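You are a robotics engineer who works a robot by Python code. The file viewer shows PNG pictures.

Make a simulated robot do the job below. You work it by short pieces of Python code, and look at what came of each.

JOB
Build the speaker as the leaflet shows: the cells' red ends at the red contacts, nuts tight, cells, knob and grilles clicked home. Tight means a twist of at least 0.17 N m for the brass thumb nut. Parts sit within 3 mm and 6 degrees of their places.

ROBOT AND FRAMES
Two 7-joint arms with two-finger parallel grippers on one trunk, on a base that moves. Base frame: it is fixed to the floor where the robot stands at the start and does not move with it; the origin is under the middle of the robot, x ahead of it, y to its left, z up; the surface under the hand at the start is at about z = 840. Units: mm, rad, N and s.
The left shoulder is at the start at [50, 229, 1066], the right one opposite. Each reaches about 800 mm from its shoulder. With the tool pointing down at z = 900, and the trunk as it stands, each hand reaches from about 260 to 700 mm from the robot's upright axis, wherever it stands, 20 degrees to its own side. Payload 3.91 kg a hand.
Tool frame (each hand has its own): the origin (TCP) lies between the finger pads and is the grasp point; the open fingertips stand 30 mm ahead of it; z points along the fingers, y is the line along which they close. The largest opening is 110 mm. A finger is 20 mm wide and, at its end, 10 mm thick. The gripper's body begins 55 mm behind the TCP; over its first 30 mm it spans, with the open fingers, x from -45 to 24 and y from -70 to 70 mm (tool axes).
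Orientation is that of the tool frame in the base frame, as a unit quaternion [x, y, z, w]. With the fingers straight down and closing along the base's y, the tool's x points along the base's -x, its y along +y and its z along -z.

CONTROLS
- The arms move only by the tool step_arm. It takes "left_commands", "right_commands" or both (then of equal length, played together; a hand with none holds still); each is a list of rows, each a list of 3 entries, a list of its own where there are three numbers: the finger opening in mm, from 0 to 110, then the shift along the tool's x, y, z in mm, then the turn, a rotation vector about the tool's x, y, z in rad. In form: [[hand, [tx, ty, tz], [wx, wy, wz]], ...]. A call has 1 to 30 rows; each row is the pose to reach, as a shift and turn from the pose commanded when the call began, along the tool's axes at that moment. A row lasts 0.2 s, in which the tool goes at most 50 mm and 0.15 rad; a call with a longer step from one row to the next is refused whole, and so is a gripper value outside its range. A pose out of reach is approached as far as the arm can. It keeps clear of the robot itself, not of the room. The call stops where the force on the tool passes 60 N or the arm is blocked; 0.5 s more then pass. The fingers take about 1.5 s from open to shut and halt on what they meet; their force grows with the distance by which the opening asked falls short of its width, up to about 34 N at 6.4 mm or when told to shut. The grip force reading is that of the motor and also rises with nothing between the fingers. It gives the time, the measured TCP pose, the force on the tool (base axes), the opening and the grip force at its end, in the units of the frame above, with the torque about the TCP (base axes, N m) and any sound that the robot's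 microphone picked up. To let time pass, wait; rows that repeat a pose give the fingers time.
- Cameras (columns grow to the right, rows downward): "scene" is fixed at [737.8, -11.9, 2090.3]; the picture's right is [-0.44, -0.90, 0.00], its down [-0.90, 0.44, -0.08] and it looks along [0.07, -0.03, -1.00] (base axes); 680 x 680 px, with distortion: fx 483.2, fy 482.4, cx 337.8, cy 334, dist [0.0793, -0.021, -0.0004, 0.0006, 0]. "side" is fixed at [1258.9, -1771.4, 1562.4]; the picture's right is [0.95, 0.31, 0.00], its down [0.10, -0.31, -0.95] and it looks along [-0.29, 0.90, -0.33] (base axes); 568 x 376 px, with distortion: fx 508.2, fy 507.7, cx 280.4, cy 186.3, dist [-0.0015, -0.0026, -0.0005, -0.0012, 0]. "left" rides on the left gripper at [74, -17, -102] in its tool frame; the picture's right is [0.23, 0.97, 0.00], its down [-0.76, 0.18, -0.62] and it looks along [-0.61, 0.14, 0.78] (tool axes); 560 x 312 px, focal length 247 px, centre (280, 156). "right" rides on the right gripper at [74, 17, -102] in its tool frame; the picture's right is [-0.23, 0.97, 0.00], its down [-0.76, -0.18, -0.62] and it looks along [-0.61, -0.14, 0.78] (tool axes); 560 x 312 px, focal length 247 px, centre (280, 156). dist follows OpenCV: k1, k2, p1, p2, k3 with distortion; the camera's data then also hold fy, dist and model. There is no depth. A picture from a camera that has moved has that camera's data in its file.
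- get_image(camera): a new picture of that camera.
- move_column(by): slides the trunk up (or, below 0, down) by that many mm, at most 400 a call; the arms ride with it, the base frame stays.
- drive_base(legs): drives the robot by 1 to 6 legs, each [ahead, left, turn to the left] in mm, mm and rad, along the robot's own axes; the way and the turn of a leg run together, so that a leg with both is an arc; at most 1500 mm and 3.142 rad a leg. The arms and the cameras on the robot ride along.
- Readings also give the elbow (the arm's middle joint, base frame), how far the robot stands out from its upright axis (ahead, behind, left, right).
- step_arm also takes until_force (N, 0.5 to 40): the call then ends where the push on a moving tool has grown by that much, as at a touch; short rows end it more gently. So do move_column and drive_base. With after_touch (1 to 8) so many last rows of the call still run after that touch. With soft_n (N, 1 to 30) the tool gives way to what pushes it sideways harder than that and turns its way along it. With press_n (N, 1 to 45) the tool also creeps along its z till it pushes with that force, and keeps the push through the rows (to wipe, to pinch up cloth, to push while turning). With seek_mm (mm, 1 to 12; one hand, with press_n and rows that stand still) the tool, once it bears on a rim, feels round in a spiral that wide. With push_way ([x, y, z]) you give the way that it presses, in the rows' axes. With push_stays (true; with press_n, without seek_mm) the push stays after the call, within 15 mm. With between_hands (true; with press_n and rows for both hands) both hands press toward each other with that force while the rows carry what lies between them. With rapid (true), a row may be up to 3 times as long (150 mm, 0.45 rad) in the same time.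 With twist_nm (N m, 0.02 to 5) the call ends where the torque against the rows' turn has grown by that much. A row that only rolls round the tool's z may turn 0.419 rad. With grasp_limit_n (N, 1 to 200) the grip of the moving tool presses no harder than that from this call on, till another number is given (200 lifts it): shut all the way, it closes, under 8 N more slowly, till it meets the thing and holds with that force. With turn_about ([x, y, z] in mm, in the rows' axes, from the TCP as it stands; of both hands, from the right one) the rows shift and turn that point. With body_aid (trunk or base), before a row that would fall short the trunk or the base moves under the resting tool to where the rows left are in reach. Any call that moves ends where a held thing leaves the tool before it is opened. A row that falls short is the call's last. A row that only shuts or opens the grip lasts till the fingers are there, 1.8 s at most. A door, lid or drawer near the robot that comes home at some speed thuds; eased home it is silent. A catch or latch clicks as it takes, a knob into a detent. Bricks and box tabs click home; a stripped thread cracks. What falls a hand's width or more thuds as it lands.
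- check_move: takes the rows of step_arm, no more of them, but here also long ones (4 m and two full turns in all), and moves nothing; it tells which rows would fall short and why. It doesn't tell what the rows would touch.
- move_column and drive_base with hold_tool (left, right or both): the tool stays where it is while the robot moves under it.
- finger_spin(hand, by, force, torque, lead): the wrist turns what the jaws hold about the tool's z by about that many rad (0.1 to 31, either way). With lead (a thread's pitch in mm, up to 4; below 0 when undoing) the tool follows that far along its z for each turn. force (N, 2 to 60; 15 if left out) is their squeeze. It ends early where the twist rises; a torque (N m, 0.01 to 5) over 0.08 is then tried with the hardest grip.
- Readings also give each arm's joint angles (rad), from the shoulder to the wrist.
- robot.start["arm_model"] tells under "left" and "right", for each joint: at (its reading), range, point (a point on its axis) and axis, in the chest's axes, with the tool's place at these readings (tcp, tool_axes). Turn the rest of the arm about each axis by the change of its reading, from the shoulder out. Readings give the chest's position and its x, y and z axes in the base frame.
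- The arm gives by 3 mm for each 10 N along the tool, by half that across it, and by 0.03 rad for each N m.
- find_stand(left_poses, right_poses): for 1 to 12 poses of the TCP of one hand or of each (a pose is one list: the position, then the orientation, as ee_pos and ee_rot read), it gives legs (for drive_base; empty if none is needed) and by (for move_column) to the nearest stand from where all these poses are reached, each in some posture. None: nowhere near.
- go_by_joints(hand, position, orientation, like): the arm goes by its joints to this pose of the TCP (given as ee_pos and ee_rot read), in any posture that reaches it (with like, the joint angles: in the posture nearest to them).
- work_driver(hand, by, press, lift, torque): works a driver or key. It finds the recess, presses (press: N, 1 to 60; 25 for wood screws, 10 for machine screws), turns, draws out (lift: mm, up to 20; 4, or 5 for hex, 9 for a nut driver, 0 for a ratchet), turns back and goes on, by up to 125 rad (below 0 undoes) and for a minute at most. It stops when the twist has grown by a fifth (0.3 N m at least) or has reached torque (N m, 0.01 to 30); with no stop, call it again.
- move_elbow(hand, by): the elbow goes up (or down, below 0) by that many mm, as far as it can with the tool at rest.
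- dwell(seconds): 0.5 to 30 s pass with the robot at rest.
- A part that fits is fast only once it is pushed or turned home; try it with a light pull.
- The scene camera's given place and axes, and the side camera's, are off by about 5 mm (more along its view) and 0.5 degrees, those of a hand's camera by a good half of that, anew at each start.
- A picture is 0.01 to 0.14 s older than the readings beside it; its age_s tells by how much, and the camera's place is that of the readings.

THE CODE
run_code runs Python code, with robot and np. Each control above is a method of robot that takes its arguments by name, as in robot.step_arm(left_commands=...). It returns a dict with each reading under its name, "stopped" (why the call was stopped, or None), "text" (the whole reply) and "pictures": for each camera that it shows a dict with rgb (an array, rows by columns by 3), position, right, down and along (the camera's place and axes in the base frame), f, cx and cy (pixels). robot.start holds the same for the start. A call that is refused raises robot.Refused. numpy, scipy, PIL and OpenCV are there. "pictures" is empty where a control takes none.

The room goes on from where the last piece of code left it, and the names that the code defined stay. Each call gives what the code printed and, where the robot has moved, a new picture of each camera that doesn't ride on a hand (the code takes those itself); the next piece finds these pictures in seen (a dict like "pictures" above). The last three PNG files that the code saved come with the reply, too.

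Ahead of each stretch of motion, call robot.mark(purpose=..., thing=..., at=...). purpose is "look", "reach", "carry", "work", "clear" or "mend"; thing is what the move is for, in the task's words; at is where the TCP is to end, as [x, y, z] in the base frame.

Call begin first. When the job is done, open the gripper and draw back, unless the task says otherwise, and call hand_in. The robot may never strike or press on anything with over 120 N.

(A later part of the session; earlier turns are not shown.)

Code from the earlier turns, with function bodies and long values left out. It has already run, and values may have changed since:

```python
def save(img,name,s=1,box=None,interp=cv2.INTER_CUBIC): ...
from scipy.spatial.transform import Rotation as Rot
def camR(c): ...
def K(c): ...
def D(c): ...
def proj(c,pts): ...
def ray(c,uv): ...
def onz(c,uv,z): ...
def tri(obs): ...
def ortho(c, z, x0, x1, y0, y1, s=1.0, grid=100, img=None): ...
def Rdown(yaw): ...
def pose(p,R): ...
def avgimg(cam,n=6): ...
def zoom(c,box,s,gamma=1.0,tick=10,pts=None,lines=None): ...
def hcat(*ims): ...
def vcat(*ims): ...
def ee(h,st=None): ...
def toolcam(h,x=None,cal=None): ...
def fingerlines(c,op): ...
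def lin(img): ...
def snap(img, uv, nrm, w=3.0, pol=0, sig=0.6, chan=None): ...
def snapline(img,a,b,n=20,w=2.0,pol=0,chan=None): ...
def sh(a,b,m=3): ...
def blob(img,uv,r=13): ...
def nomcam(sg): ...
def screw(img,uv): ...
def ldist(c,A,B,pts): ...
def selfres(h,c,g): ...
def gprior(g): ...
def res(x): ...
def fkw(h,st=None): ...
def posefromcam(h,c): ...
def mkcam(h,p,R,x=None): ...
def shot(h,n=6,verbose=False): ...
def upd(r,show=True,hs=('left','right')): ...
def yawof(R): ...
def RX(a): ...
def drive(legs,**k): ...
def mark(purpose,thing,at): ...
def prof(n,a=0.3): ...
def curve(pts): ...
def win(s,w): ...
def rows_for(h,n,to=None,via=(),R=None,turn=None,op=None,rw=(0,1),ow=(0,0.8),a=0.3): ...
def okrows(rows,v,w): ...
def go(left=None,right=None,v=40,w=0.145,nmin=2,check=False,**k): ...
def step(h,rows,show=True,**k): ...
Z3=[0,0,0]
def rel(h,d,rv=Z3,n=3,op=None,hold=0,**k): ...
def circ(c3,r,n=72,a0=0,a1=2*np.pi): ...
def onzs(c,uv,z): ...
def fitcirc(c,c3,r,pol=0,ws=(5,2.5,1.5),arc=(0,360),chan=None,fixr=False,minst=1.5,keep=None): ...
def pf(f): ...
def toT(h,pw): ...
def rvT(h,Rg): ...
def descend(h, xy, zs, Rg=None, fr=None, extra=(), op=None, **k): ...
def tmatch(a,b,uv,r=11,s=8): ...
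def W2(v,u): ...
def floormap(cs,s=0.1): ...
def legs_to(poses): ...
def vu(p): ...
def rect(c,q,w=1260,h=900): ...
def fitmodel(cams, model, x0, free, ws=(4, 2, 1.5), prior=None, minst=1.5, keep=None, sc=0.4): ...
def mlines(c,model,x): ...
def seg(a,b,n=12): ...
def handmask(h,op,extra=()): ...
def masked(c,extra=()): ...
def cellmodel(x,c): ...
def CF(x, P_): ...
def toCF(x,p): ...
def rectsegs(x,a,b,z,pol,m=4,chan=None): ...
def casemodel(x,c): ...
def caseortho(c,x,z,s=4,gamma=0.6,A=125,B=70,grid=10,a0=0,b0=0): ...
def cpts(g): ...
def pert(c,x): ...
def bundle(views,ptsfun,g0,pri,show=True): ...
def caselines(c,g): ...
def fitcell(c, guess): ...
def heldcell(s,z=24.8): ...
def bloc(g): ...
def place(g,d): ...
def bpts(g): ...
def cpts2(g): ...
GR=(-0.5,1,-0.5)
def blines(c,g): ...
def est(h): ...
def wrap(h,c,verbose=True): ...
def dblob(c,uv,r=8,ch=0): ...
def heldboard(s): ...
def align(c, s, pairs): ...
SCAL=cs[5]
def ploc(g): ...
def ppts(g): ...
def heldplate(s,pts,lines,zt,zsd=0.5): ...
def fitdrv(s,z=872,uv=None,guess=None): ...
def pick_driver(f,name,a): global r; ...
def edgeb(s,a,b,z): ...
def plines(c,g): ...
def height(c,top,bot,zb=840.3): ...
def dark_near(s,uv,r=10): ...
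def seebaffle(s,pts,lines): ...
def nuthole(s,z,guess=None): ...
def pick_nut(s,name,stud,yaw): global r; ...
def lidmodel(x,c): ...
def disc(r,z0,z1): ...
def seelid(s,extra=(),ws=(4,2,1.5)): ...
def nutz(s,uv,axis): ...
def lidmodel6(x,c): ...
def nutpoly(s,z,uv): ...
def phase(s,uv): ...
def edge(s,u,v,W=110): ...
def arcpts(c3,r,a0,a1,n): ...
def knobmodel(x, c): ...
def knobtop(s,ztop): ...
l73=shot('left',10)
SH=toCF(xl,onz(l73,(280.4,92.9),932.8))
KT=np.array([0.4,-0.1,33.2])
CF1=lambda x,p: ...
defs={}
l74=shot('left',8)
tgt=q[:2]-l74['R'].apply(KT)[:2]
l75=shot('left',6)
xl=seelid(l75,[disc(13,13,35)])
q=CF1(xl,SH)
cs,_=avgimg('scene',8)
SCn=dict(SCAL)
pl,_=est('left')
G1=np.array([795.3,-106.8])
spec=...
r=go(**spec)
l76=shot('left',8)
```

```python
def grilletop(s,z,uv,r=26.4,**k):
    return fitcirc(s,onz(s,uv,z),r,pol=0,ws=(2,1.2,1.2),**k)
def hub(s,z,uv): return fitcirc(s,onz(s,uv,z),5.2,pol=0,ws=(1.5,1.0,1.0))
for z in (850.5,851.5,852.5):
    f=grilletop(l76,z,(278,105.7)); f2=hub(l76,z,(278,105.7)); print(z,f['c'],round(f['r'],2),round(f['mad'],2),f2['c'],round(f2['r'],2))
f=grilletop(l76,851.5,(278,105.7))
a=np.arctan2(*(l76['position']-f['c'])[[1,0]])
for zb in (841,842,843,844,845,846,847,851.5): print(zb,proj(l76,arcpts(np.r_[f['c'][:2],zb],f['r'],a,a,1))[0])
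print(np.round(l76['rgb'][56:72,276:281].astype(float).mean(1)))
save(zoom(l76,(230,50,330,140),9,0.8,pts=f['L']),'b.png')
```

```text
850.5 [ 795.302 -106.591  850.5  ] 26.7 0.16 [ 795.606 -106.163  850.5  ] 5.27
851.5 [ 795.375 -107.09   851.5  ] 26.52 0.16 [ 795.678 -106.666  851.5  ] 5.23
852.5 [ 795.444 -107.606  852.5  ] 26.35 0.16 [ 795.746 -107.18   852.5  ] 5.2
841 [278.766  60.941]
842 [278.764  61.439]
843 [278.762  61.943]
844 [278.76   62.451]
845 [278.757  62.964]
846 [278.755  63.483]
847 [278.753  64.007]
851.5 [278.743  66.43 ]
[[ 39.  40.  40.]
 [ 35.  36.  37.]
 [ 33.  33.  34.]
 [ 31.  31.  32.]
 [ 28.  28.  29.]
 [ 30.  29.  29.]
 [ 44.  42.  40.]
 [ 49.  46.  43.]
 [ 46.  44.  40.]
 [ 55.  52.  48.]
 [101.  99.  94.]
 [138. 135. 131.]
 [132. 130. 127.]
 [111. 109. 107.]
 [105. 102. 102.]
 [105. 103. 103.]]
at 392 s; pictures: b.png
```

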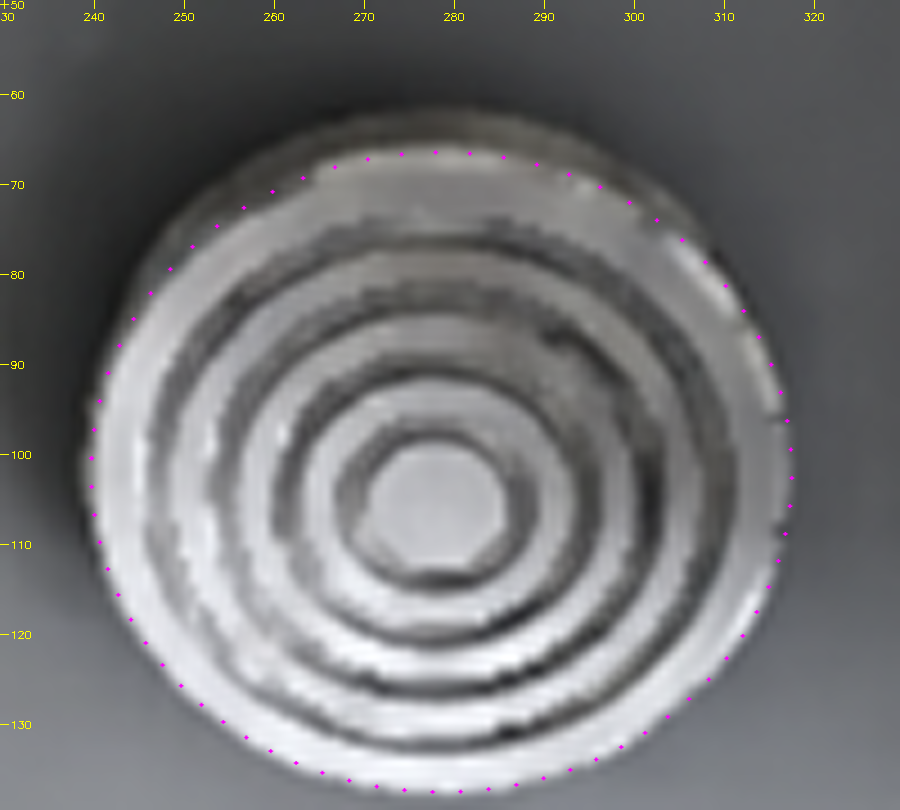

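```python
mark('reach','grille',[795.5,-107,875.8])
r=descend('left',[795.5,-107.0],[896,889,882,878,875.8],Rg=RX(np.radians(-95)),until_force=6)
l77=shot('left',8)
for z in (850.5,851.5,852.5):
    uv=proj(l77,np.array([[795.5,-107,851.5]]))[0]
    f=grilletop(l77,z,uv); f2=hub(l77,z,uv); print(z,f['c'],round(f['r'],2),round(f['mad'],2),f2['c'],round(f2['r'],2),l77['R'].inv().apply(f['c']-l77['p']))
f=grilletop(l77,851.5,uv)
a=np.arctan2(*(l77['position']-f['c'])[[1,0]])
for zb in (841,843,845,847,851.5): print(zb,proj(l77,arcpts(np.r_[f['c'][:2],zb],f['r'],a,a,1))[0])
print(l77['p'])
save(zoom(l77,(200,60,360,170),7,0.7),'b.png')
```

```text
t=393.0 stopped: None | left joints allow a turn about the tool's z of: [2.443, -3.491]
   left [ 797.3 -107.   876. ] yaw -94.8 zax [0.001 0.006] F [0.5, 0.5, 0.5] T [0.0, 0.03, 0.01] op 73.6 gf 0.1 
      q [1.445, 1.59, -1.428, 2.126, 1.587, -1.58, -0.564] elb [950.3, -368.9, 1062.2]
850.5 [ 795.903 -106.657  850.5  ] 26.82 0.15 [ 796.018 -105.946  850.5  ] 5.37 [ 0.182  0.775 26.17 ]
851.5 [ 795.991 -107.26   851.5  ] 26.61 0.15 [ 796.102 -106.555  851.5  ] 5.33 [ 0.769  0.637 25.167]
852.5 [ 796.082 -107.864  852.5  ] 26.4 0.14 [ 796.188 -107.161  852.5  ] 5.29 [ 1.358  0.496 24.163]
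841 [280.104  73.463]
843 [280.1    74.764]
845 [280.096  76.095]
847 [280.092  77.455]
851.5 [280.082  80.634]
[ 796.67  -106.695  876.671]
at 393 s; pictures: scene, side, b.png
```

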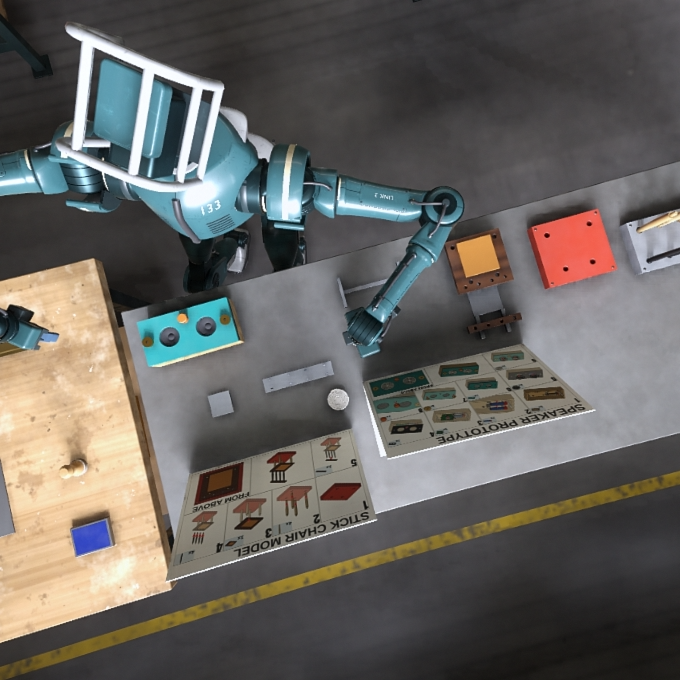

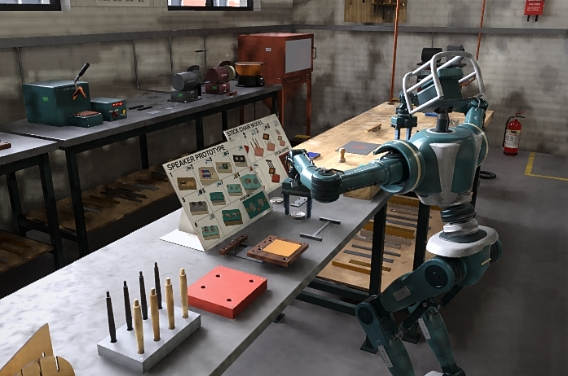

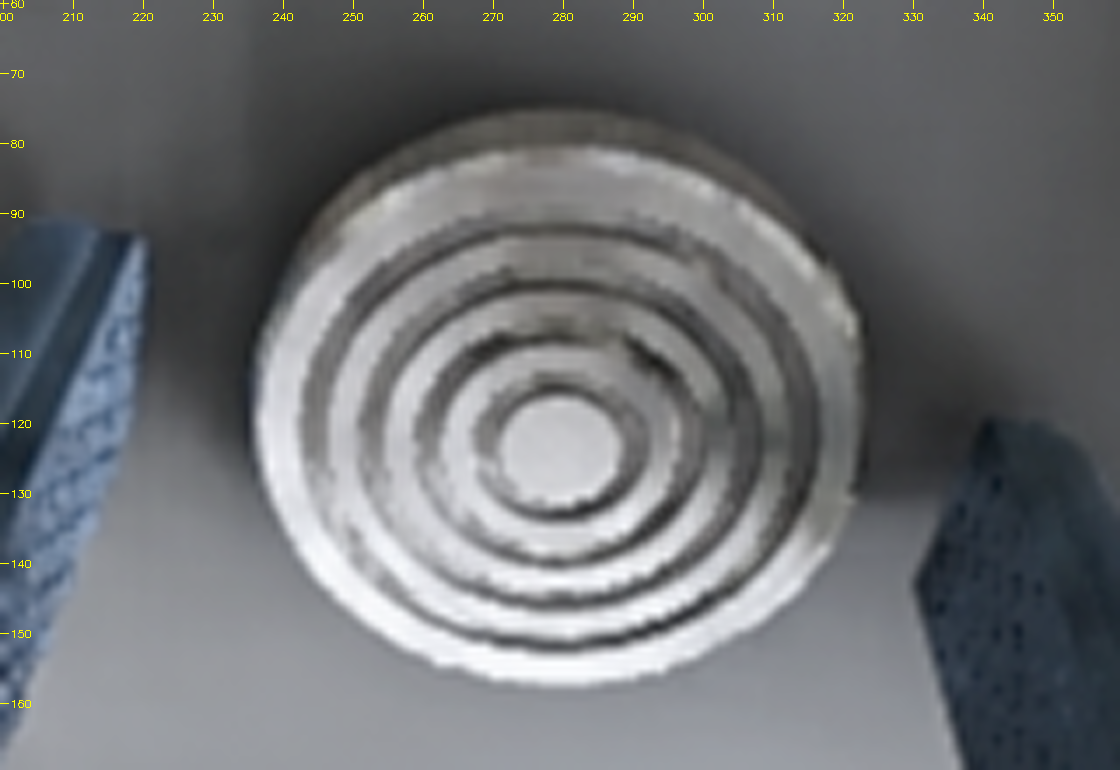

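```python
r=step('left',[[62,(0.7,0.6,0.8),Z3],[42,(0.7,0.6,0.8),Z3]])
l78=shot('left',8)
def heldgrille(s,zt):
    z=s['p'][2]-zt; uv=proj(s,np.r_[s['p'][:2],z][None])[0]
    f=grilletop(s,z,uv,keep=lambda uv:np.abs(uv[:,0]-279)<40); f2=hub(s,z+1,uv)
    o=s['R'].inv().apply(f['c']-s['p']); o2=s['R'].inv().apply(f2['c']-s['p'])
    print('grille in tool',np.round(o,2),'r %.2f mad %.2f'%(f['r'],f['mad']),'hub',np.round(o2,2)); return o,o2,f
ZG=l78['p'][2]-851.8; print(ZG)
o,o2,f=heldgrille(l78,ZG)
assert 49<r['left_opening']<54.5 and np.abs(o[:2]).max()<2
LID=xl.copy(); YG=LID[2]-np.pi
H1=CF1(LID,[44,0,916.3]); print(H1)
pl,_=est('left')
spec=dict(left=dict(to=[*H1[:2],985],via=[pl+[0,0,50],[815,-60,1015],[970,265,1030],[*H1[:2],1015]],R=RX(YG)))
go(**spec,check=True)
mark('carry','grille',[*H1[:2],948])
r=go(**spec)
l79=shot('left',10)
o,o2,f=heldgrille(l79,ZG)
save(zoom(l79,(0,0,560,312),2,0.8),'a.png')
save(zoom(l79,(200,40,360,170),7,0.7),'b.png')
```

```text
t=393.7 stopped: None | left joints allow a turn about the tool's z of: [2.443, -3.491]
   left [ 796.2 -108.7  875.5] yaw -94.9 zax [0.003 0.005] F [-0.1, 0.9, 0.0] T [-0.04, 0.01, 0.01] op 51.8 gf 33.8 
      q [1.443, 1.592, -1.429, 2.124, 1.585, -1.578, -0.567] elb [950.3, -368.9, 1062.2]
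24.206310476691897
grille in tool [-0.46  0.13 24.21] r 26.73 mad 0.06 hub [-0.42  0.07 23.21]
[990.831 309.804 916.3  ]
19 rows: every row is in reach
t=397.9 stopped: None | left joints allow a turn about the tool's z of: [3.316, -3.142]
   left [992.2 311.2 983.3] yaw -99.5 zax [-0.003 -0.002] F [0.0, 0.1, -1.0] T [0.02, -0.02, 0.0] op 51.8 gf 34.0 
      q [1.843, 0.098, -1.515, 1.587, 1.843, -1.651, 0.325] elb [868.6, 37.6, 1145.8]
grille in tool [-0.56  0.41 24.21] r 26.66 mad 0.09 hub [ 0.38 -0.12 23.21]
at 398 s; pictures: scene, side, a.png, b.png
```

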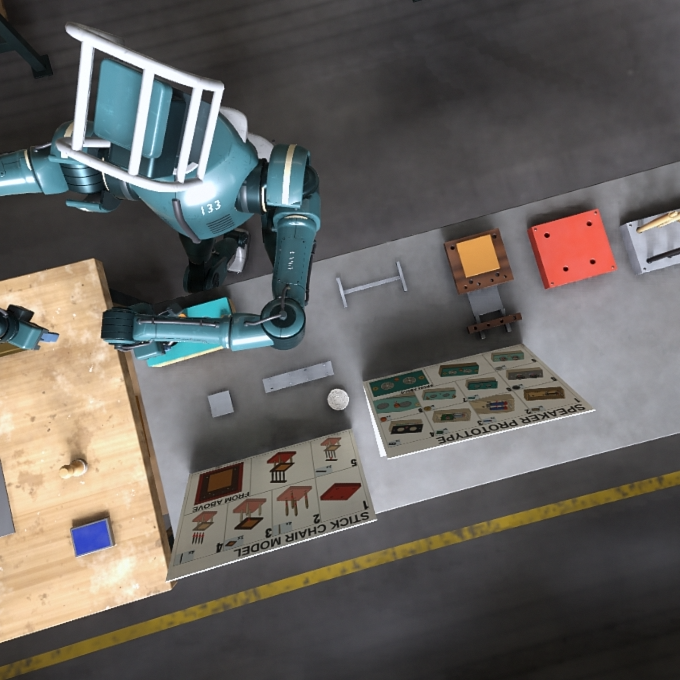

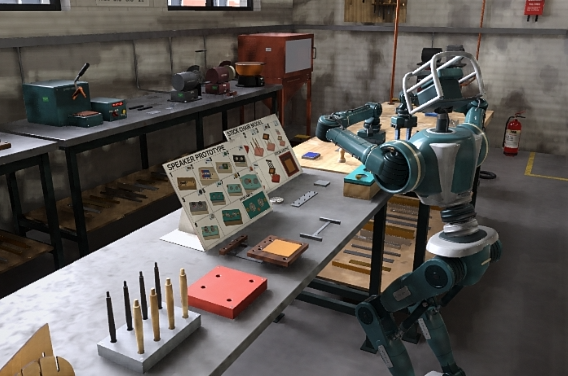

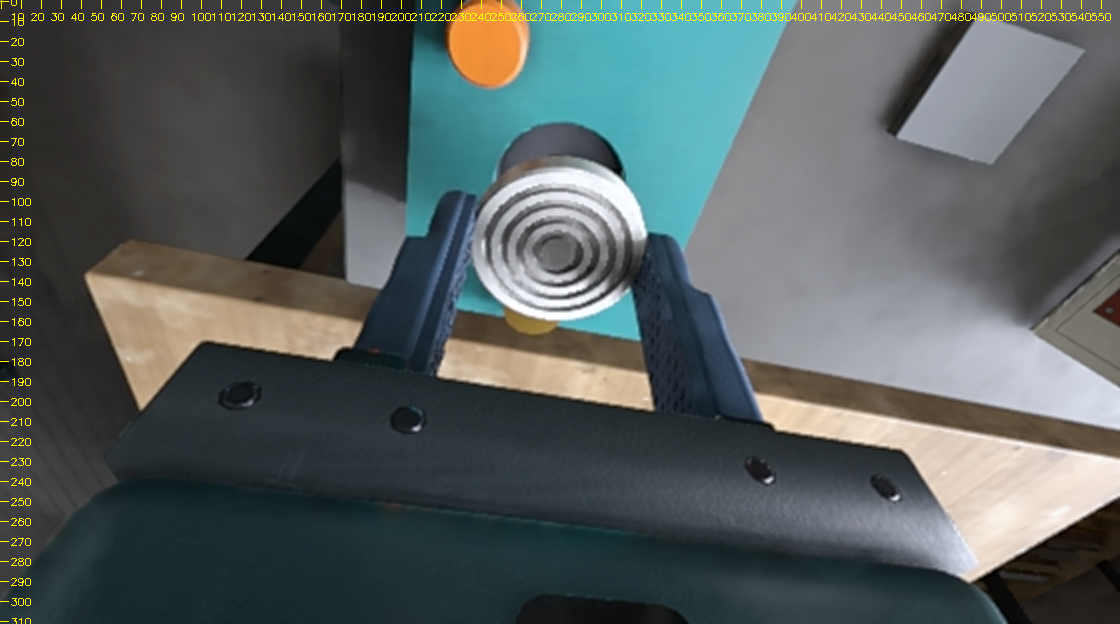

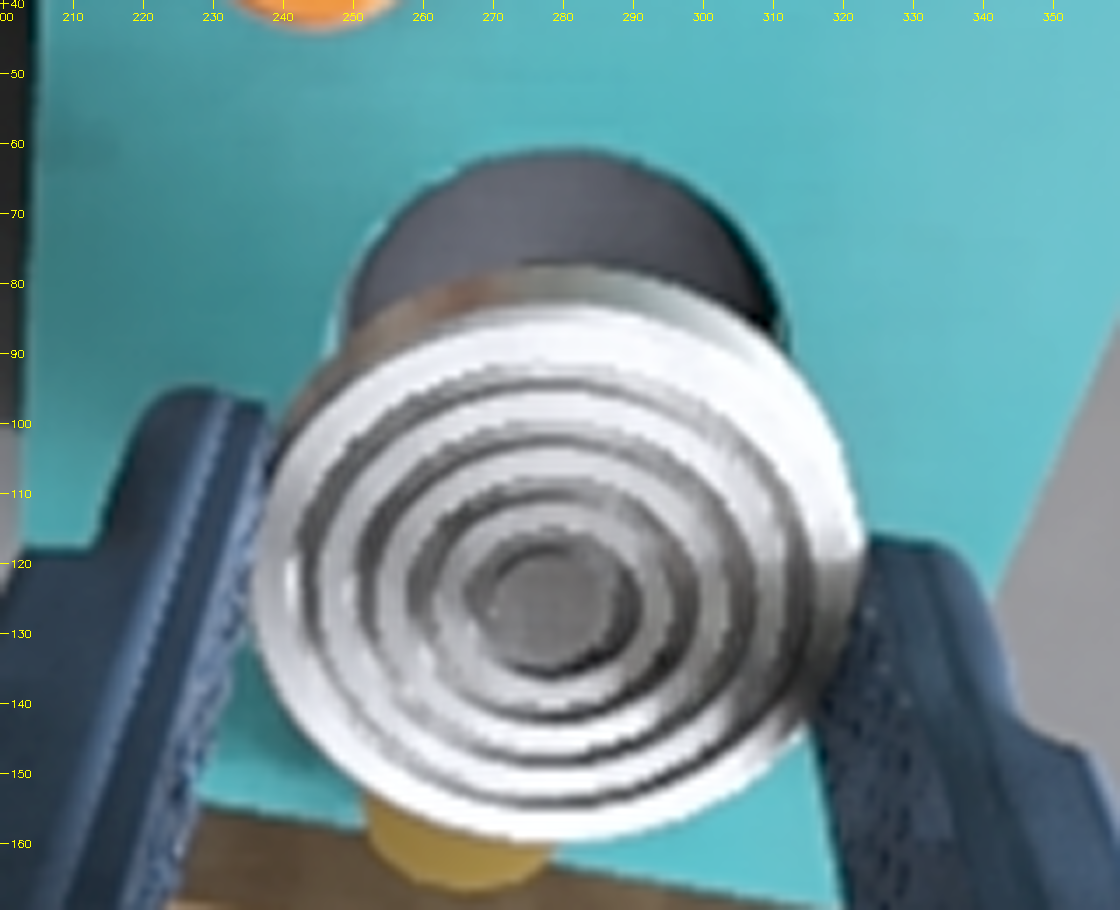

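```python
x73=seelid(l73,[disc(13,13,35)])
f=fitcirc(l73,CF1(x73,[-44,0,x73[3]]),24.2,pol=0,ws=(2,1.2,1.2),chan=(0,1,0),arc=(-70,90)); print('near hole',toCF(x73,f['c']),f['r'],f['mad'])
f=fitcirc(l73,CF1(x73,[-44,0,x73[3]]),24.2,pol=0,ws=(2,1.2,1.2),chan=(0,1,0)); print('near hole',toCF(x73,f['c']),f['r'],f['mad'])
GM=[disc(29,22,37)]
xl=seelid(l79,GM); print(xl)
def holefit(s,xl,a,half=62,r=24.2,fixr=True):
    c3=CF1(xl,[a,0,xl[3]]); a0=np.degrees(np.arctan2(*(s['position']-c3)[[1,0]]))
    f=fitcirc(s,c3,r,pol=0,ws=(2.5,1.2,1.2),chan=(0,1,0),arc=(a0-half,a0+half),fixr=fixr)
    print('hole',np.round(toCF(xl,f['c']),2),'r %.2f mad %.2f'%(f['r'],f['mad']),'in tool',np.round(s['R'].inv().apply(f['c']-s['p']),2)); return f
f=holefit(l79,xl,44,fixr=False); f=holefit(l79,xl,44)
print(l79['p'])
save(zoom(l79,(230,45,330,110),10,0.7,pts=f['q']),'b.png')
```

```text
lid [  0.549  -0.126 916.409] yaw 80.26 mad 0.12 87
near hole [-44.973  -0.3   916.409] 24.031418796754203 0.057078587237041845
near hole [-44.906  -0.277 916.409] 24.008115653357745 0.07004552240429973
lid [  0.285   0.638 916.354] yaw 80.35 mad 0.03 38
[984.166 266.344   1.402 916.354]
hole [ 44.5   -0.34 916.35] r 23.81 mad 0.05 in tool [ 0.82  0.45 67.3 ]
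hole [ 44.96  -0.42 916.35] r 24.20 mad 0.05 in tool [ 0.36  0.53 67.3 ]
[992.115 311.13  983.653]
at 398 s; pictures: b.png
```

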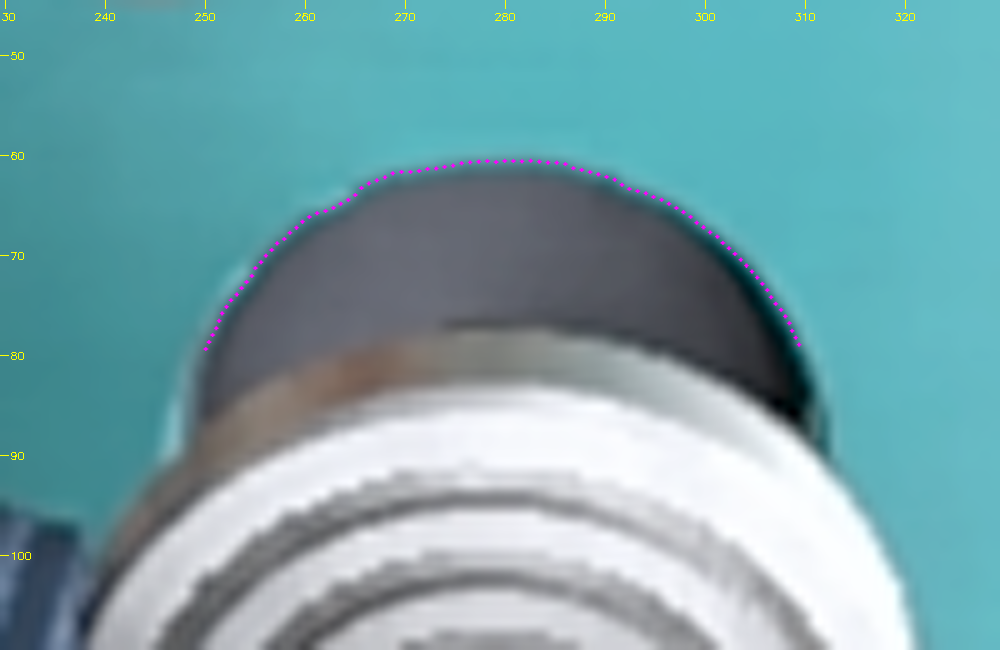

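```python
def setgrille(a,GT,zb,xl):
    Rg=RX(xl[2]-np.pi)
    tgt=CF1(xl,[a,-0.3,916.3])[:2]-Rg.apply(GT)[:2]
    z0=916.3+zb
    r=descend('left',tgt,[z0+27,z0+19,z0+11,z0+6,z0+4],Rg=Rg,until_force=5)
    s=shot('left',8); xl=seelid(s,GM); q=CF1(xl,[a,-0.3,xl[3]]); e=s['R'].inv().apply(q-s['p']); print('hole in tool',e)
    assert r['stopped'] is None and np.abs(e[:2]-GT[:2]).max()<2.5
    tgt=q[:2]-Rg.apply(GT)[:2]
    r=descend('left',tgt,[z0+d for d in (2.5,1.2,0,-1.5,-3,-4.5,-6,-7.5,-9)],Rg=Rg,until_force=8)
    s=shot('left',8); xl=seelid(s,GM); q=CF1(xl,[a,-0.3,xl[3]]); print('hole in tool',s['R'].inv().apply(q-s['p']))
    return r,s,xl
LID=xl.copy()
r,l80,xl=setgrille(44.9,np.array([-0.3,0.15,33]),35.7,xl)
o,o2,f=heldgrille(l80,ZG)
save(zoom(l80,(200,40,360,170),7,0.7),'b.png')
```

```text
t=399.5 stopped: None | left joints allow a turn about the tool's z of: [3.316, -3.142]
   left [991.9 310.6 955.4] yaw -100.1 zax [-0.004 -0.003] F [0.7, -0.1, -0.4] T [0.03, -0.03, -0.03] op 51.8 gf 34.0 
      q [1.796, 0.105, -1.548, 1.621, 1.794, -1.611, 0.332] elb [864.6, 38.6, 1131.9]
lid [  0.034   0.436 915.939] yaw 80.36 mad 0.12 41
hole in tool [-0.048  0.344 40.193]
t=401.8 stopped: stopped in row 9 (left hand): the force on the tool changed by as much as was asked; the commanded pose now lies on the row's line, as far along as the tool got | left joints allow a turn about the tool's z of: [3.316, -3.142] ; heard: snap ; stopped in row 9 (left hand): the force on the tool changed by as much as was asked; the commanded pose now lies on the row's line, as far along as the tool got
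   left [991.3 310.2 948.9] yaw -99.7 zax [0.005 0.002] F [0.9, -0.2, 0.7] T [0.02, 0.04, 0.01] op 51.8 gf 33.8 
      q [1.78, 0.115, -1.55, 1.634, 1.784, -1.597, 0.34] elb [859.6, 37.7, 1126.8]
lid [119.982   1.715 915.829] yaw 80.80 mad 0.14 19
hole in tool [-119.855    1.323   33.735]
grille in tool [-0.52  0.26 24.21] r 26.74 mad 0.09 hub [-0.54  0.15 23.21]
at 402 s; pictures: scene, side, b.png
```

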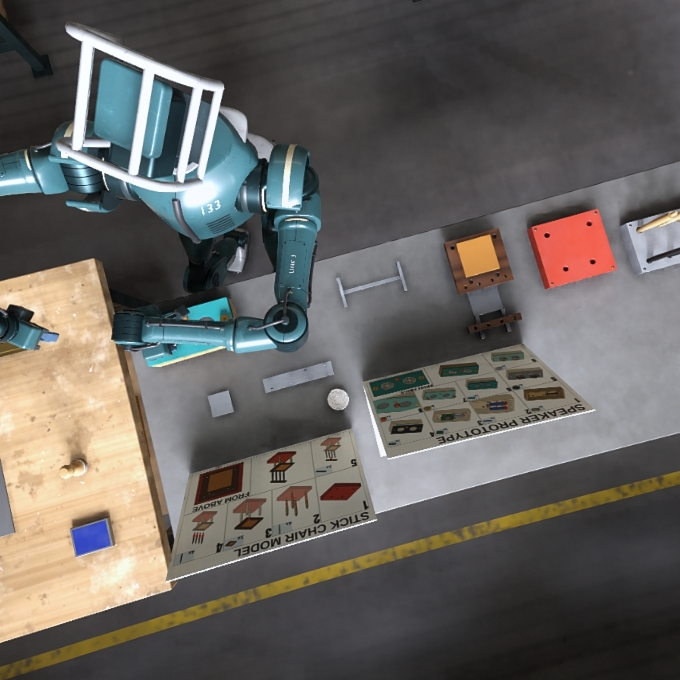

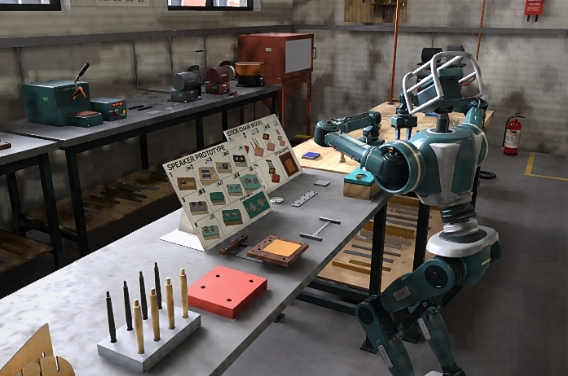

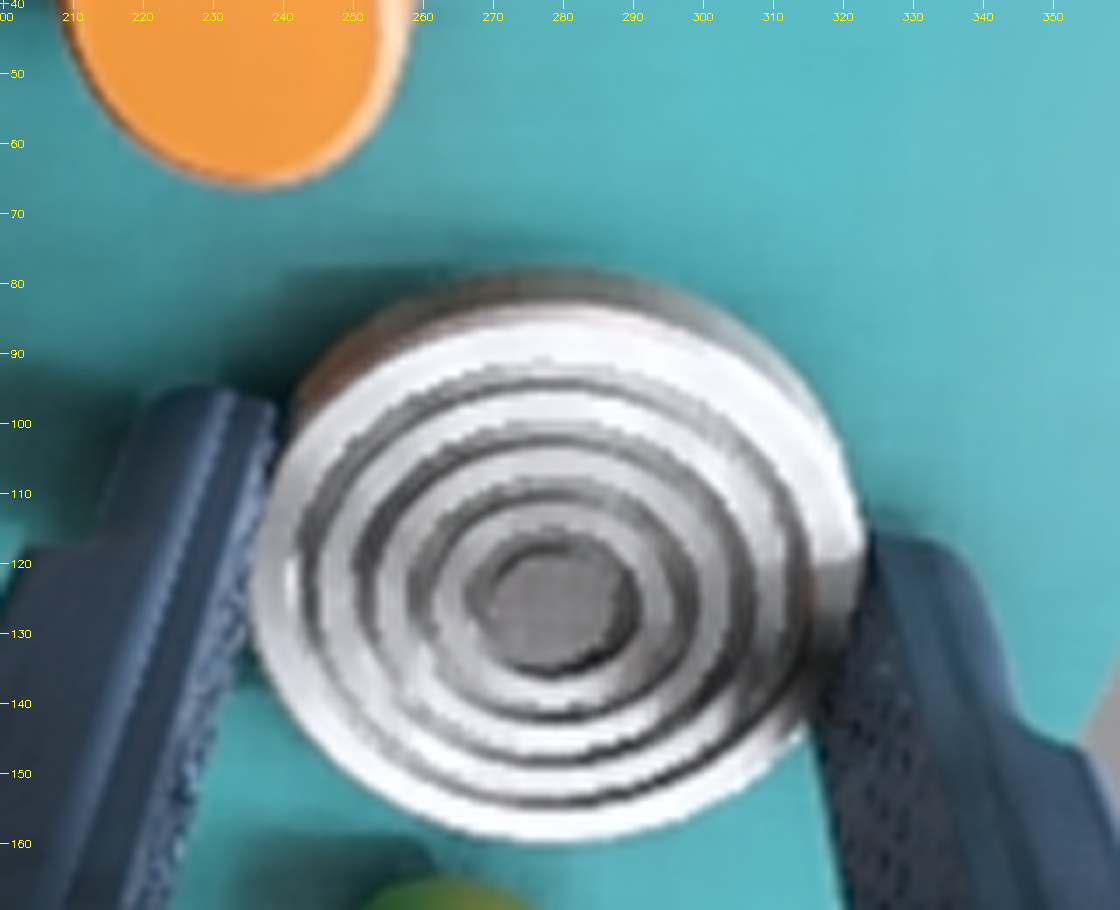

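```python
mark('work','grille',[991.3,310.2,951])
r=step('left',[[42,(0,0,-d),Z3] for d in (1.2,2.3,2.3,2.3,2.3)])
print(r['left_mean force'])
cs,_=avgimg('scene',8); SCn=dict(SCAL); SCn['rgb']=cs['rgb']
f=fitcirc(SCn,onz(SCn,(337.8,399),851.5),26.5,pol=0,ws=(2,1.5)); print(f['c'],f['r'])
G2=f['c'][:2]+[0.4,-0.4]
pl,_=est('left')
spec=dict(left=dict(to=[*G2,903],via=[pl+[0,0,45],[960,285,1020],[705,45,995],[*G2,950]],R=RX(np.radians(-90)),rw=(0.15,0.85)))
go(**spec,check=True)
# clearance of the hand to the speaker leaflet along the way
p0,R0=est('left'); rows=rows_for('left',20,**spec['left'])
A0=np.array([688.2,-62.1,842]); U=np.array([594.5,-471,842])-A0; V=np.array([541,-29,1105])-A0
sheet=np.array([A0+U*i+V*j for i in np.linspace(0,0.5,40) for j in np.linspace(0,1,60)])
body=np.array([[x,y,z] for x in (-45,-10,24) for y in (-70,-35,0,35,70) for z in (-55,-85)]+[[x,y,z] for x in (50,75,102) for y in (-45,-17,12) for z in (-80,-102,-135)]+[[50*np.cos(a),50*np.sin(a),z] for a in np.linspace(0,6.28,16) for z in (-110,-150,-190,-230)])
from scipy.spatial import cKDTree
T=cKDTree(sheet)
print([int(T.query(p0+R0.apply(x[1])+(R0*Rot.from_rotvec(x[2])).apply(body))[0].min()) for x in rows])
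```

```text
t=402.8 stopped: None | left joints allow a turn about the tool's z of: [3.316, -3.142]
   left [991.3 310.3 948.8] yaw -99.6 zax [0.005 0.002] F [0.7, -0.3, -6.2] T [-0.05, 0.04, -0.02] op 51.8 gf 34.7 
      q [1.78, 0.115, -1.55, 1.634, 1.784, -1.597, 0.342] elb [859.6, 37.7, 1126.8]
[0.56, 0.06, -5.49]
[675.318  14.465 851.5  ] 26.734477277909495
18 rows: every row is in reach
[427, 430, 432, 424, 397, 367, 336, 305, 275, 244, 213, 179, 145, 110, 76, 48, 36, 33, 33, 33]
at 403 s; pictures: scene, side
```

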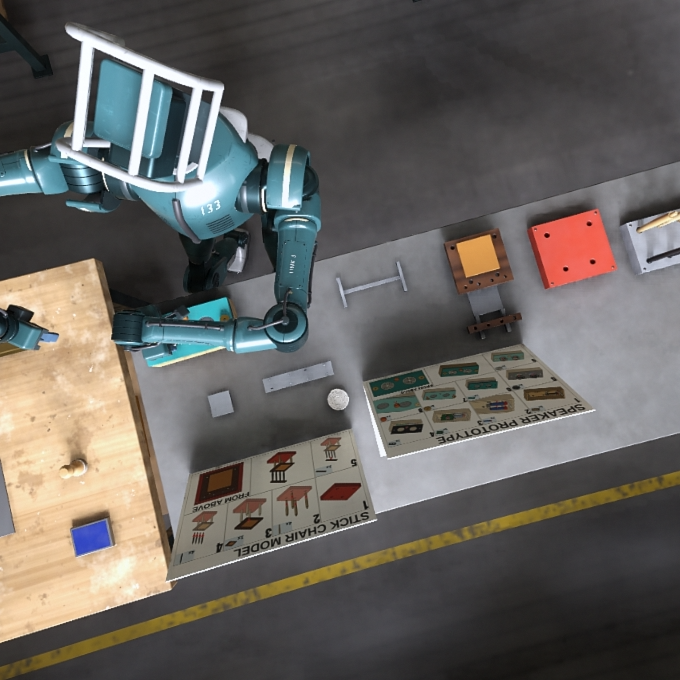

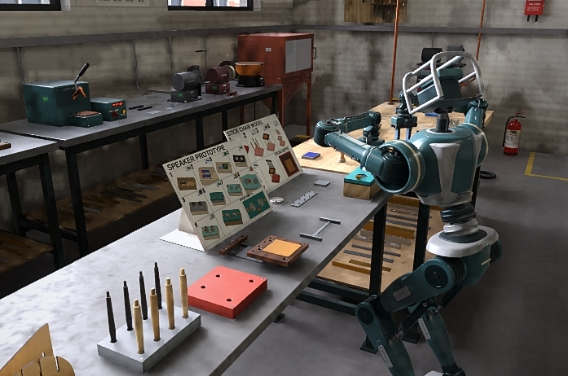

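```python
A1=np.array([590.5,15.8,842]); U1=np.array([675.7,422.6,842])-A1; V1=np.array([446,44,1105])-A1
T2=cKDTree(np.array([A1+U1*i+V1*j for i in np.linspace(0,0.5,40) for j in np.linspace(0,1,60)]))
for y in (-99,-90,-85,-80):
    B_=np.r_[G2,875]+RX(np.radians(y)).apply(body); print(y,T.query(B_)[0].min().round(),T2.query(B_)[0].min().round())
mark('clear','grille',[991,310,1000])
r=step('left',[[72,Z3,Z3]])
pl,_=est('left')
spec=dict(left=dict(to=[*G2,905],via=[pl+[0,0,45],[960,285,1020],[705,45,995],[*G2,950]],R=RX(np.radians(-90)),rw=(0.15,0.85)))
mark('reach','grille',[*G2,875.5])
r=go(**spec)
l81=shot('left',8)
uv=proj(l81,np.array([[*G2,851.5]]))[0]
f=fitcirc(l81,[*G2,851.8],26.5,pol=0,ws=(4,2,1.2,1.2)); f2=hub(l81,852.8,proj(l81,f['c'][None])[0]); print(f['c'],f['r'],f['mad'],f2['c'])
save(zoom(l81,(0,0,560,312),2,0.8),'a.png')
save(zoom(l81,(230,50,330,140),9,0.8,pts=f['L']),'b.png')
```

```text
-99 25.0 53.0
-90 35.0 48.0
-85 33.0 46.0
-80 27.0 45.0
t=404.0 stopped: None | left joints allow a turn about the tool's z of: [3.316, -3.142]
   left [991.3 310.2 949. ] yaw -99.7 zax [0.005 0.002] F [0.4, -0.5, 0.5] T [-0.06, 0.0, -0.03] op 71.7 gf 0.1 
      q [1.78, 0.115, -1.55, 1.634, 1.784, -1.597, 0.34] elb [859.6, 37.7, 1126.8]
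t=408.1 stopped: None | left joints allow a turn about the tool's z of: [2.443, -3.491]
   left [676.5  13.5 906.1] yaw -90.0 zax [ 0. -0.] F [-0.2, 0.2, -0.8] T [0.0, 0.02, 0.0] op 71.7 gf 0.0 
      q [1.655, 1.037, -1.58, 1.52, 1.611, -1.637, -0.532] elb [845.2, -235.1, 1076.2]
[676.631  14.29  851.8  ] 26.79585914251506 0.1528188293390258 [676.487  14.393 852.8  ]
at 408 s; pictures: scene, side, a.png, b.png
```

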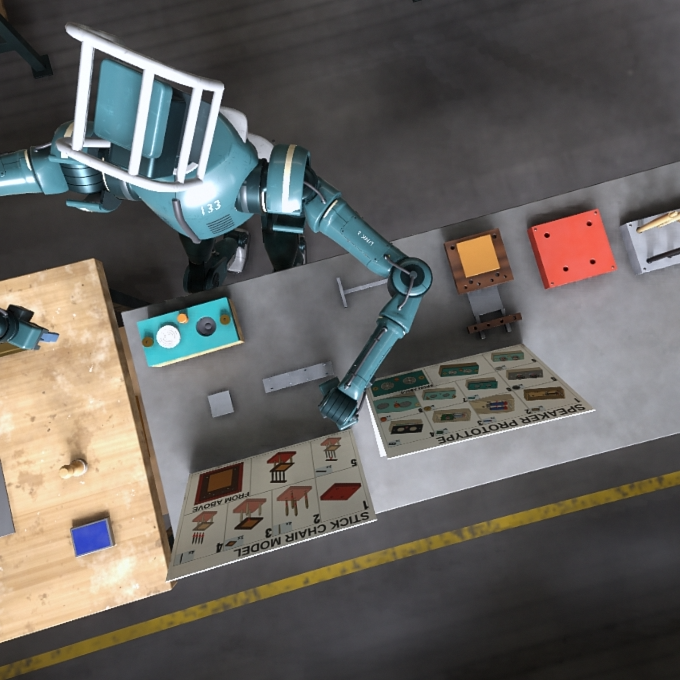

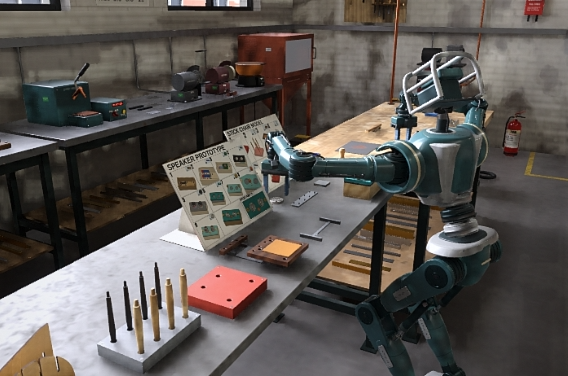

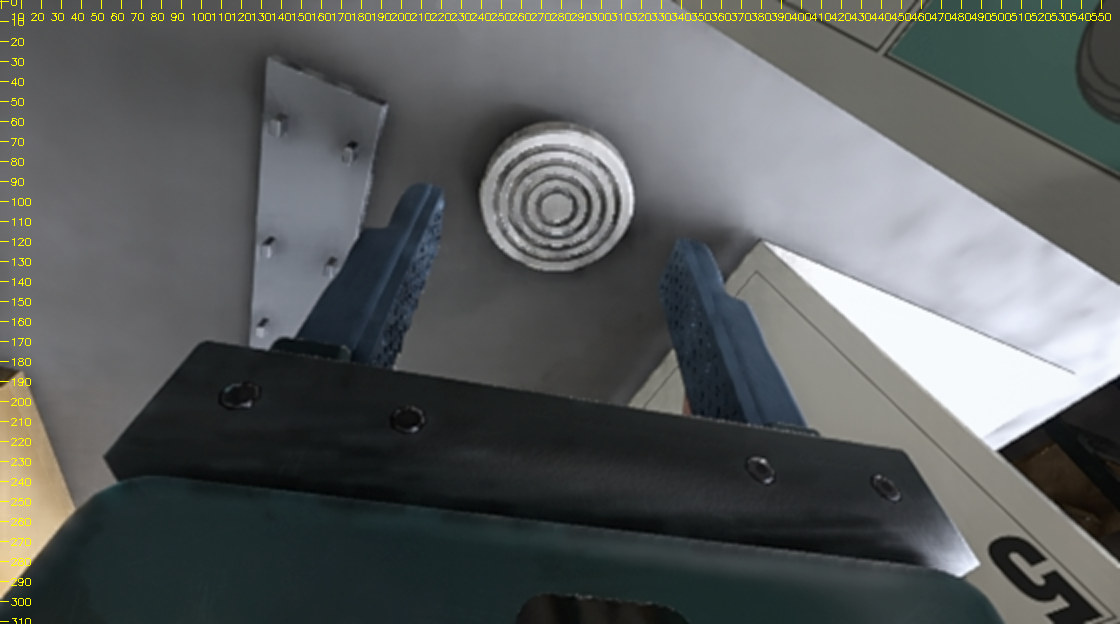

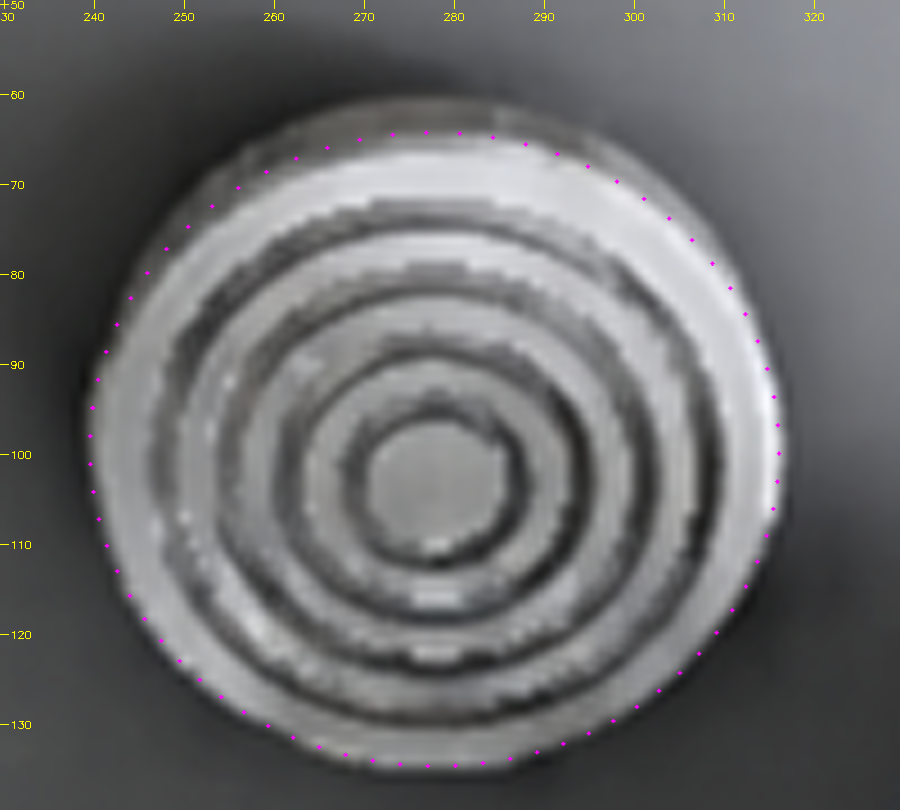

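```python
G2=f['c'][:2].copy()
mark('reach','grille',[*G2,875.6])
r=descend('left',G2,[901,893,885,879,875.6],Rg=RX(np.radians(-90)),until_force=6)
l82=shot('left',8)
f=fitcirc(l82,[*G2,851.8],26.5,pol=0,ws=(4,2,1.2,1.2)); o=l82['R'].inv().apply(f['c']-l82['p']); print(f['c'],f['r'],f['mad'],o)
assert r['stopped'] is None and np.abs(o[:2]).max()<2.5 and f['mad']<0.4 and abs(f['r']-26.7)<0.6
dz=o[2]-24.2
if abs(dz)>0.9 or abs(o[1])>1.2: rows=[[62,(o[0],o[1],dz),Z3],[42,(o[0],o[1],dz),Z3]]
else: rows=[[42,Z3,Z3]]
r=step('left',rows)
l83=shot('left',8); ZG2=l83['p'][2]-851.8; print(ZG2)
o,o2,f=heldgrille(l83,ZG2)
save(zoom(l83,(200,40,360,170),7,0.7),'b.png')
```

```text
t=409.8 stopped: None | left joints allow a turn about the tool's z of: [2.443, -3.491]
   left [677.3  14.4 875.5] yaw -90.1 zax [-0.  0.] F [-0.7, 0.4, -0.1] T [0.01, 0.01, -0.02] op 71.7 gf 0.0 
      q [1.595, 1.038, -1.59, 1.529, 1.583, -1.573, -0.527] elb [844.1, -234.6, 1062.4]
[676.311  13.423 851.8  ] 26.585706691358954 0.12992978348129114 [ 1.133  0.733 23.844]
t=410.6 stopped: None | left joints allow a turn about the tool's z of: [2.443, -3.491]
   left [676.6  14.2 875.5] yaw -90.1 zax [ 0. -0.] F [0.2, 0.5, -0.6] T [0.06, -0.04, -0.04] op 52.3 gf 34.3 
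      q [1.595, 1.037, -1.59, 1.525, 1.583, -1.574, -0.529] elb [844.1, -234.6, 1062.4]
23.652555883688933
grille in tool [ 0.44 -0.02 23.65] r 25.99 mad 0.04 hub [ 1.17  0.   22.65]
at 411 s; pictures: scene, side, b.png
```

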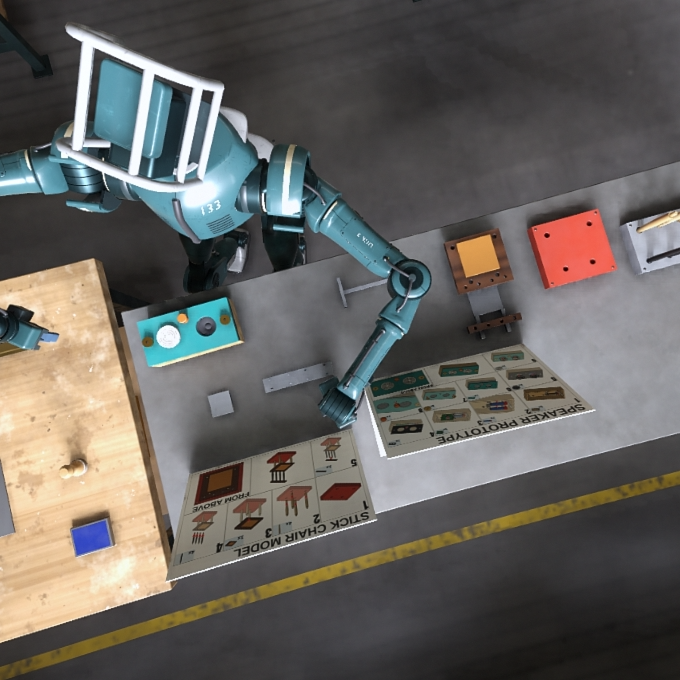

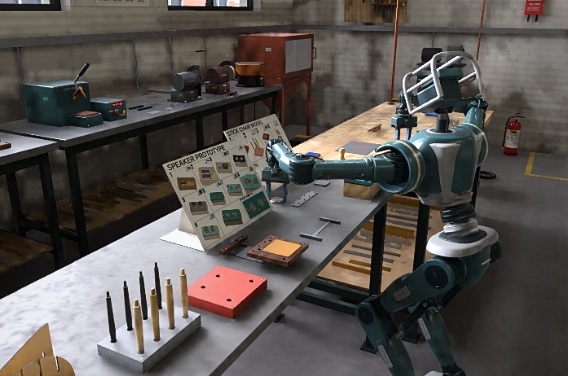

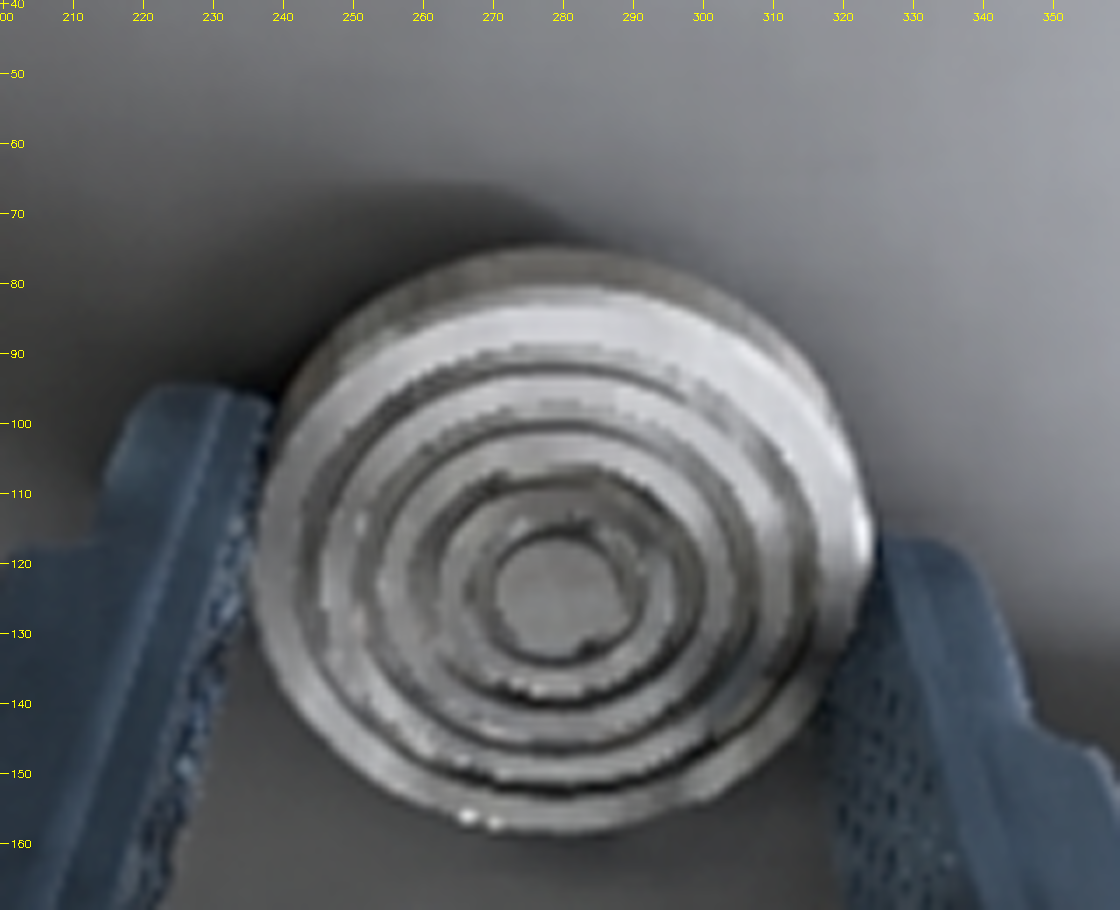

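```python
print(LID)
GT2=np.array([1.25,0.05,33])
H2=CF1(LID,[-45,-0.3,916.3])[:2]-RX(YG).apply(GT2)[:2]; print(H2)
assert np.linalg.norm(H2-[977,222])<4
pl,_=est('left')
spec=dict(left=dict(to=[*H2,986],via=[pl+[0,0,50],[705,35,1005],[940,195,1030],[*H2,1015]],R=RX(YG),rw=(0.35,0.9)))
go(**spec,check=True)
mark('carry','grille',[*H2,948])
r=go(**spec)
l84=shot('left',10)
o,o2,f=heldgrille(l84,ZG2)
GM=[disc(30,22,37)]
xl=seelid(l84,GM); print(xl)
f=holefit(l84,LID,-45,r=24.0)
print(l84['p'])
save(zoom(l84,(0,0,560,312),2,0.8),'a.png')
save(zoom(l84,(200,40,360,170),7,0.7,pts=f['q']),'b.png')
```

```text
[984.166 266.344   1.402 916.354]
[976.59  223.254]
16 rows: every row is in reach
t=414.1 stopped: None | left joints allow a turn about the tool's z of: [3.316, -3.316]
   left [977.3 223.3 985.8] yaw -99.3 zax [-0.003 -0.001] F [0.3, 0.7, -0.4] T [0.02, -0.03, 0.01] op 52.3 gf 34.0 
      q [1.847, 0.375, -1.478, 1.918, 1.878, -1.665, 0.391] elb [834.7, -37.9, 1141.4]
grille in tool [ 0.43  0.17 23.65] r 26.01 mad 0.10 hub [ 1.25  0.06 22.65]
lid [  0.444   1.096 915.632] yaw 80.21 mad 0.09 40
[984.642 266.432   1.4   915.632]
hole [-45.38  -0.1  916.35] r 24.00 mad 0.12 in tool [ 1.75 -0.14 69.86]
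[976.765 223.436 986.212]
at 414 s; pictures: scene, side, a.png, b.png
```

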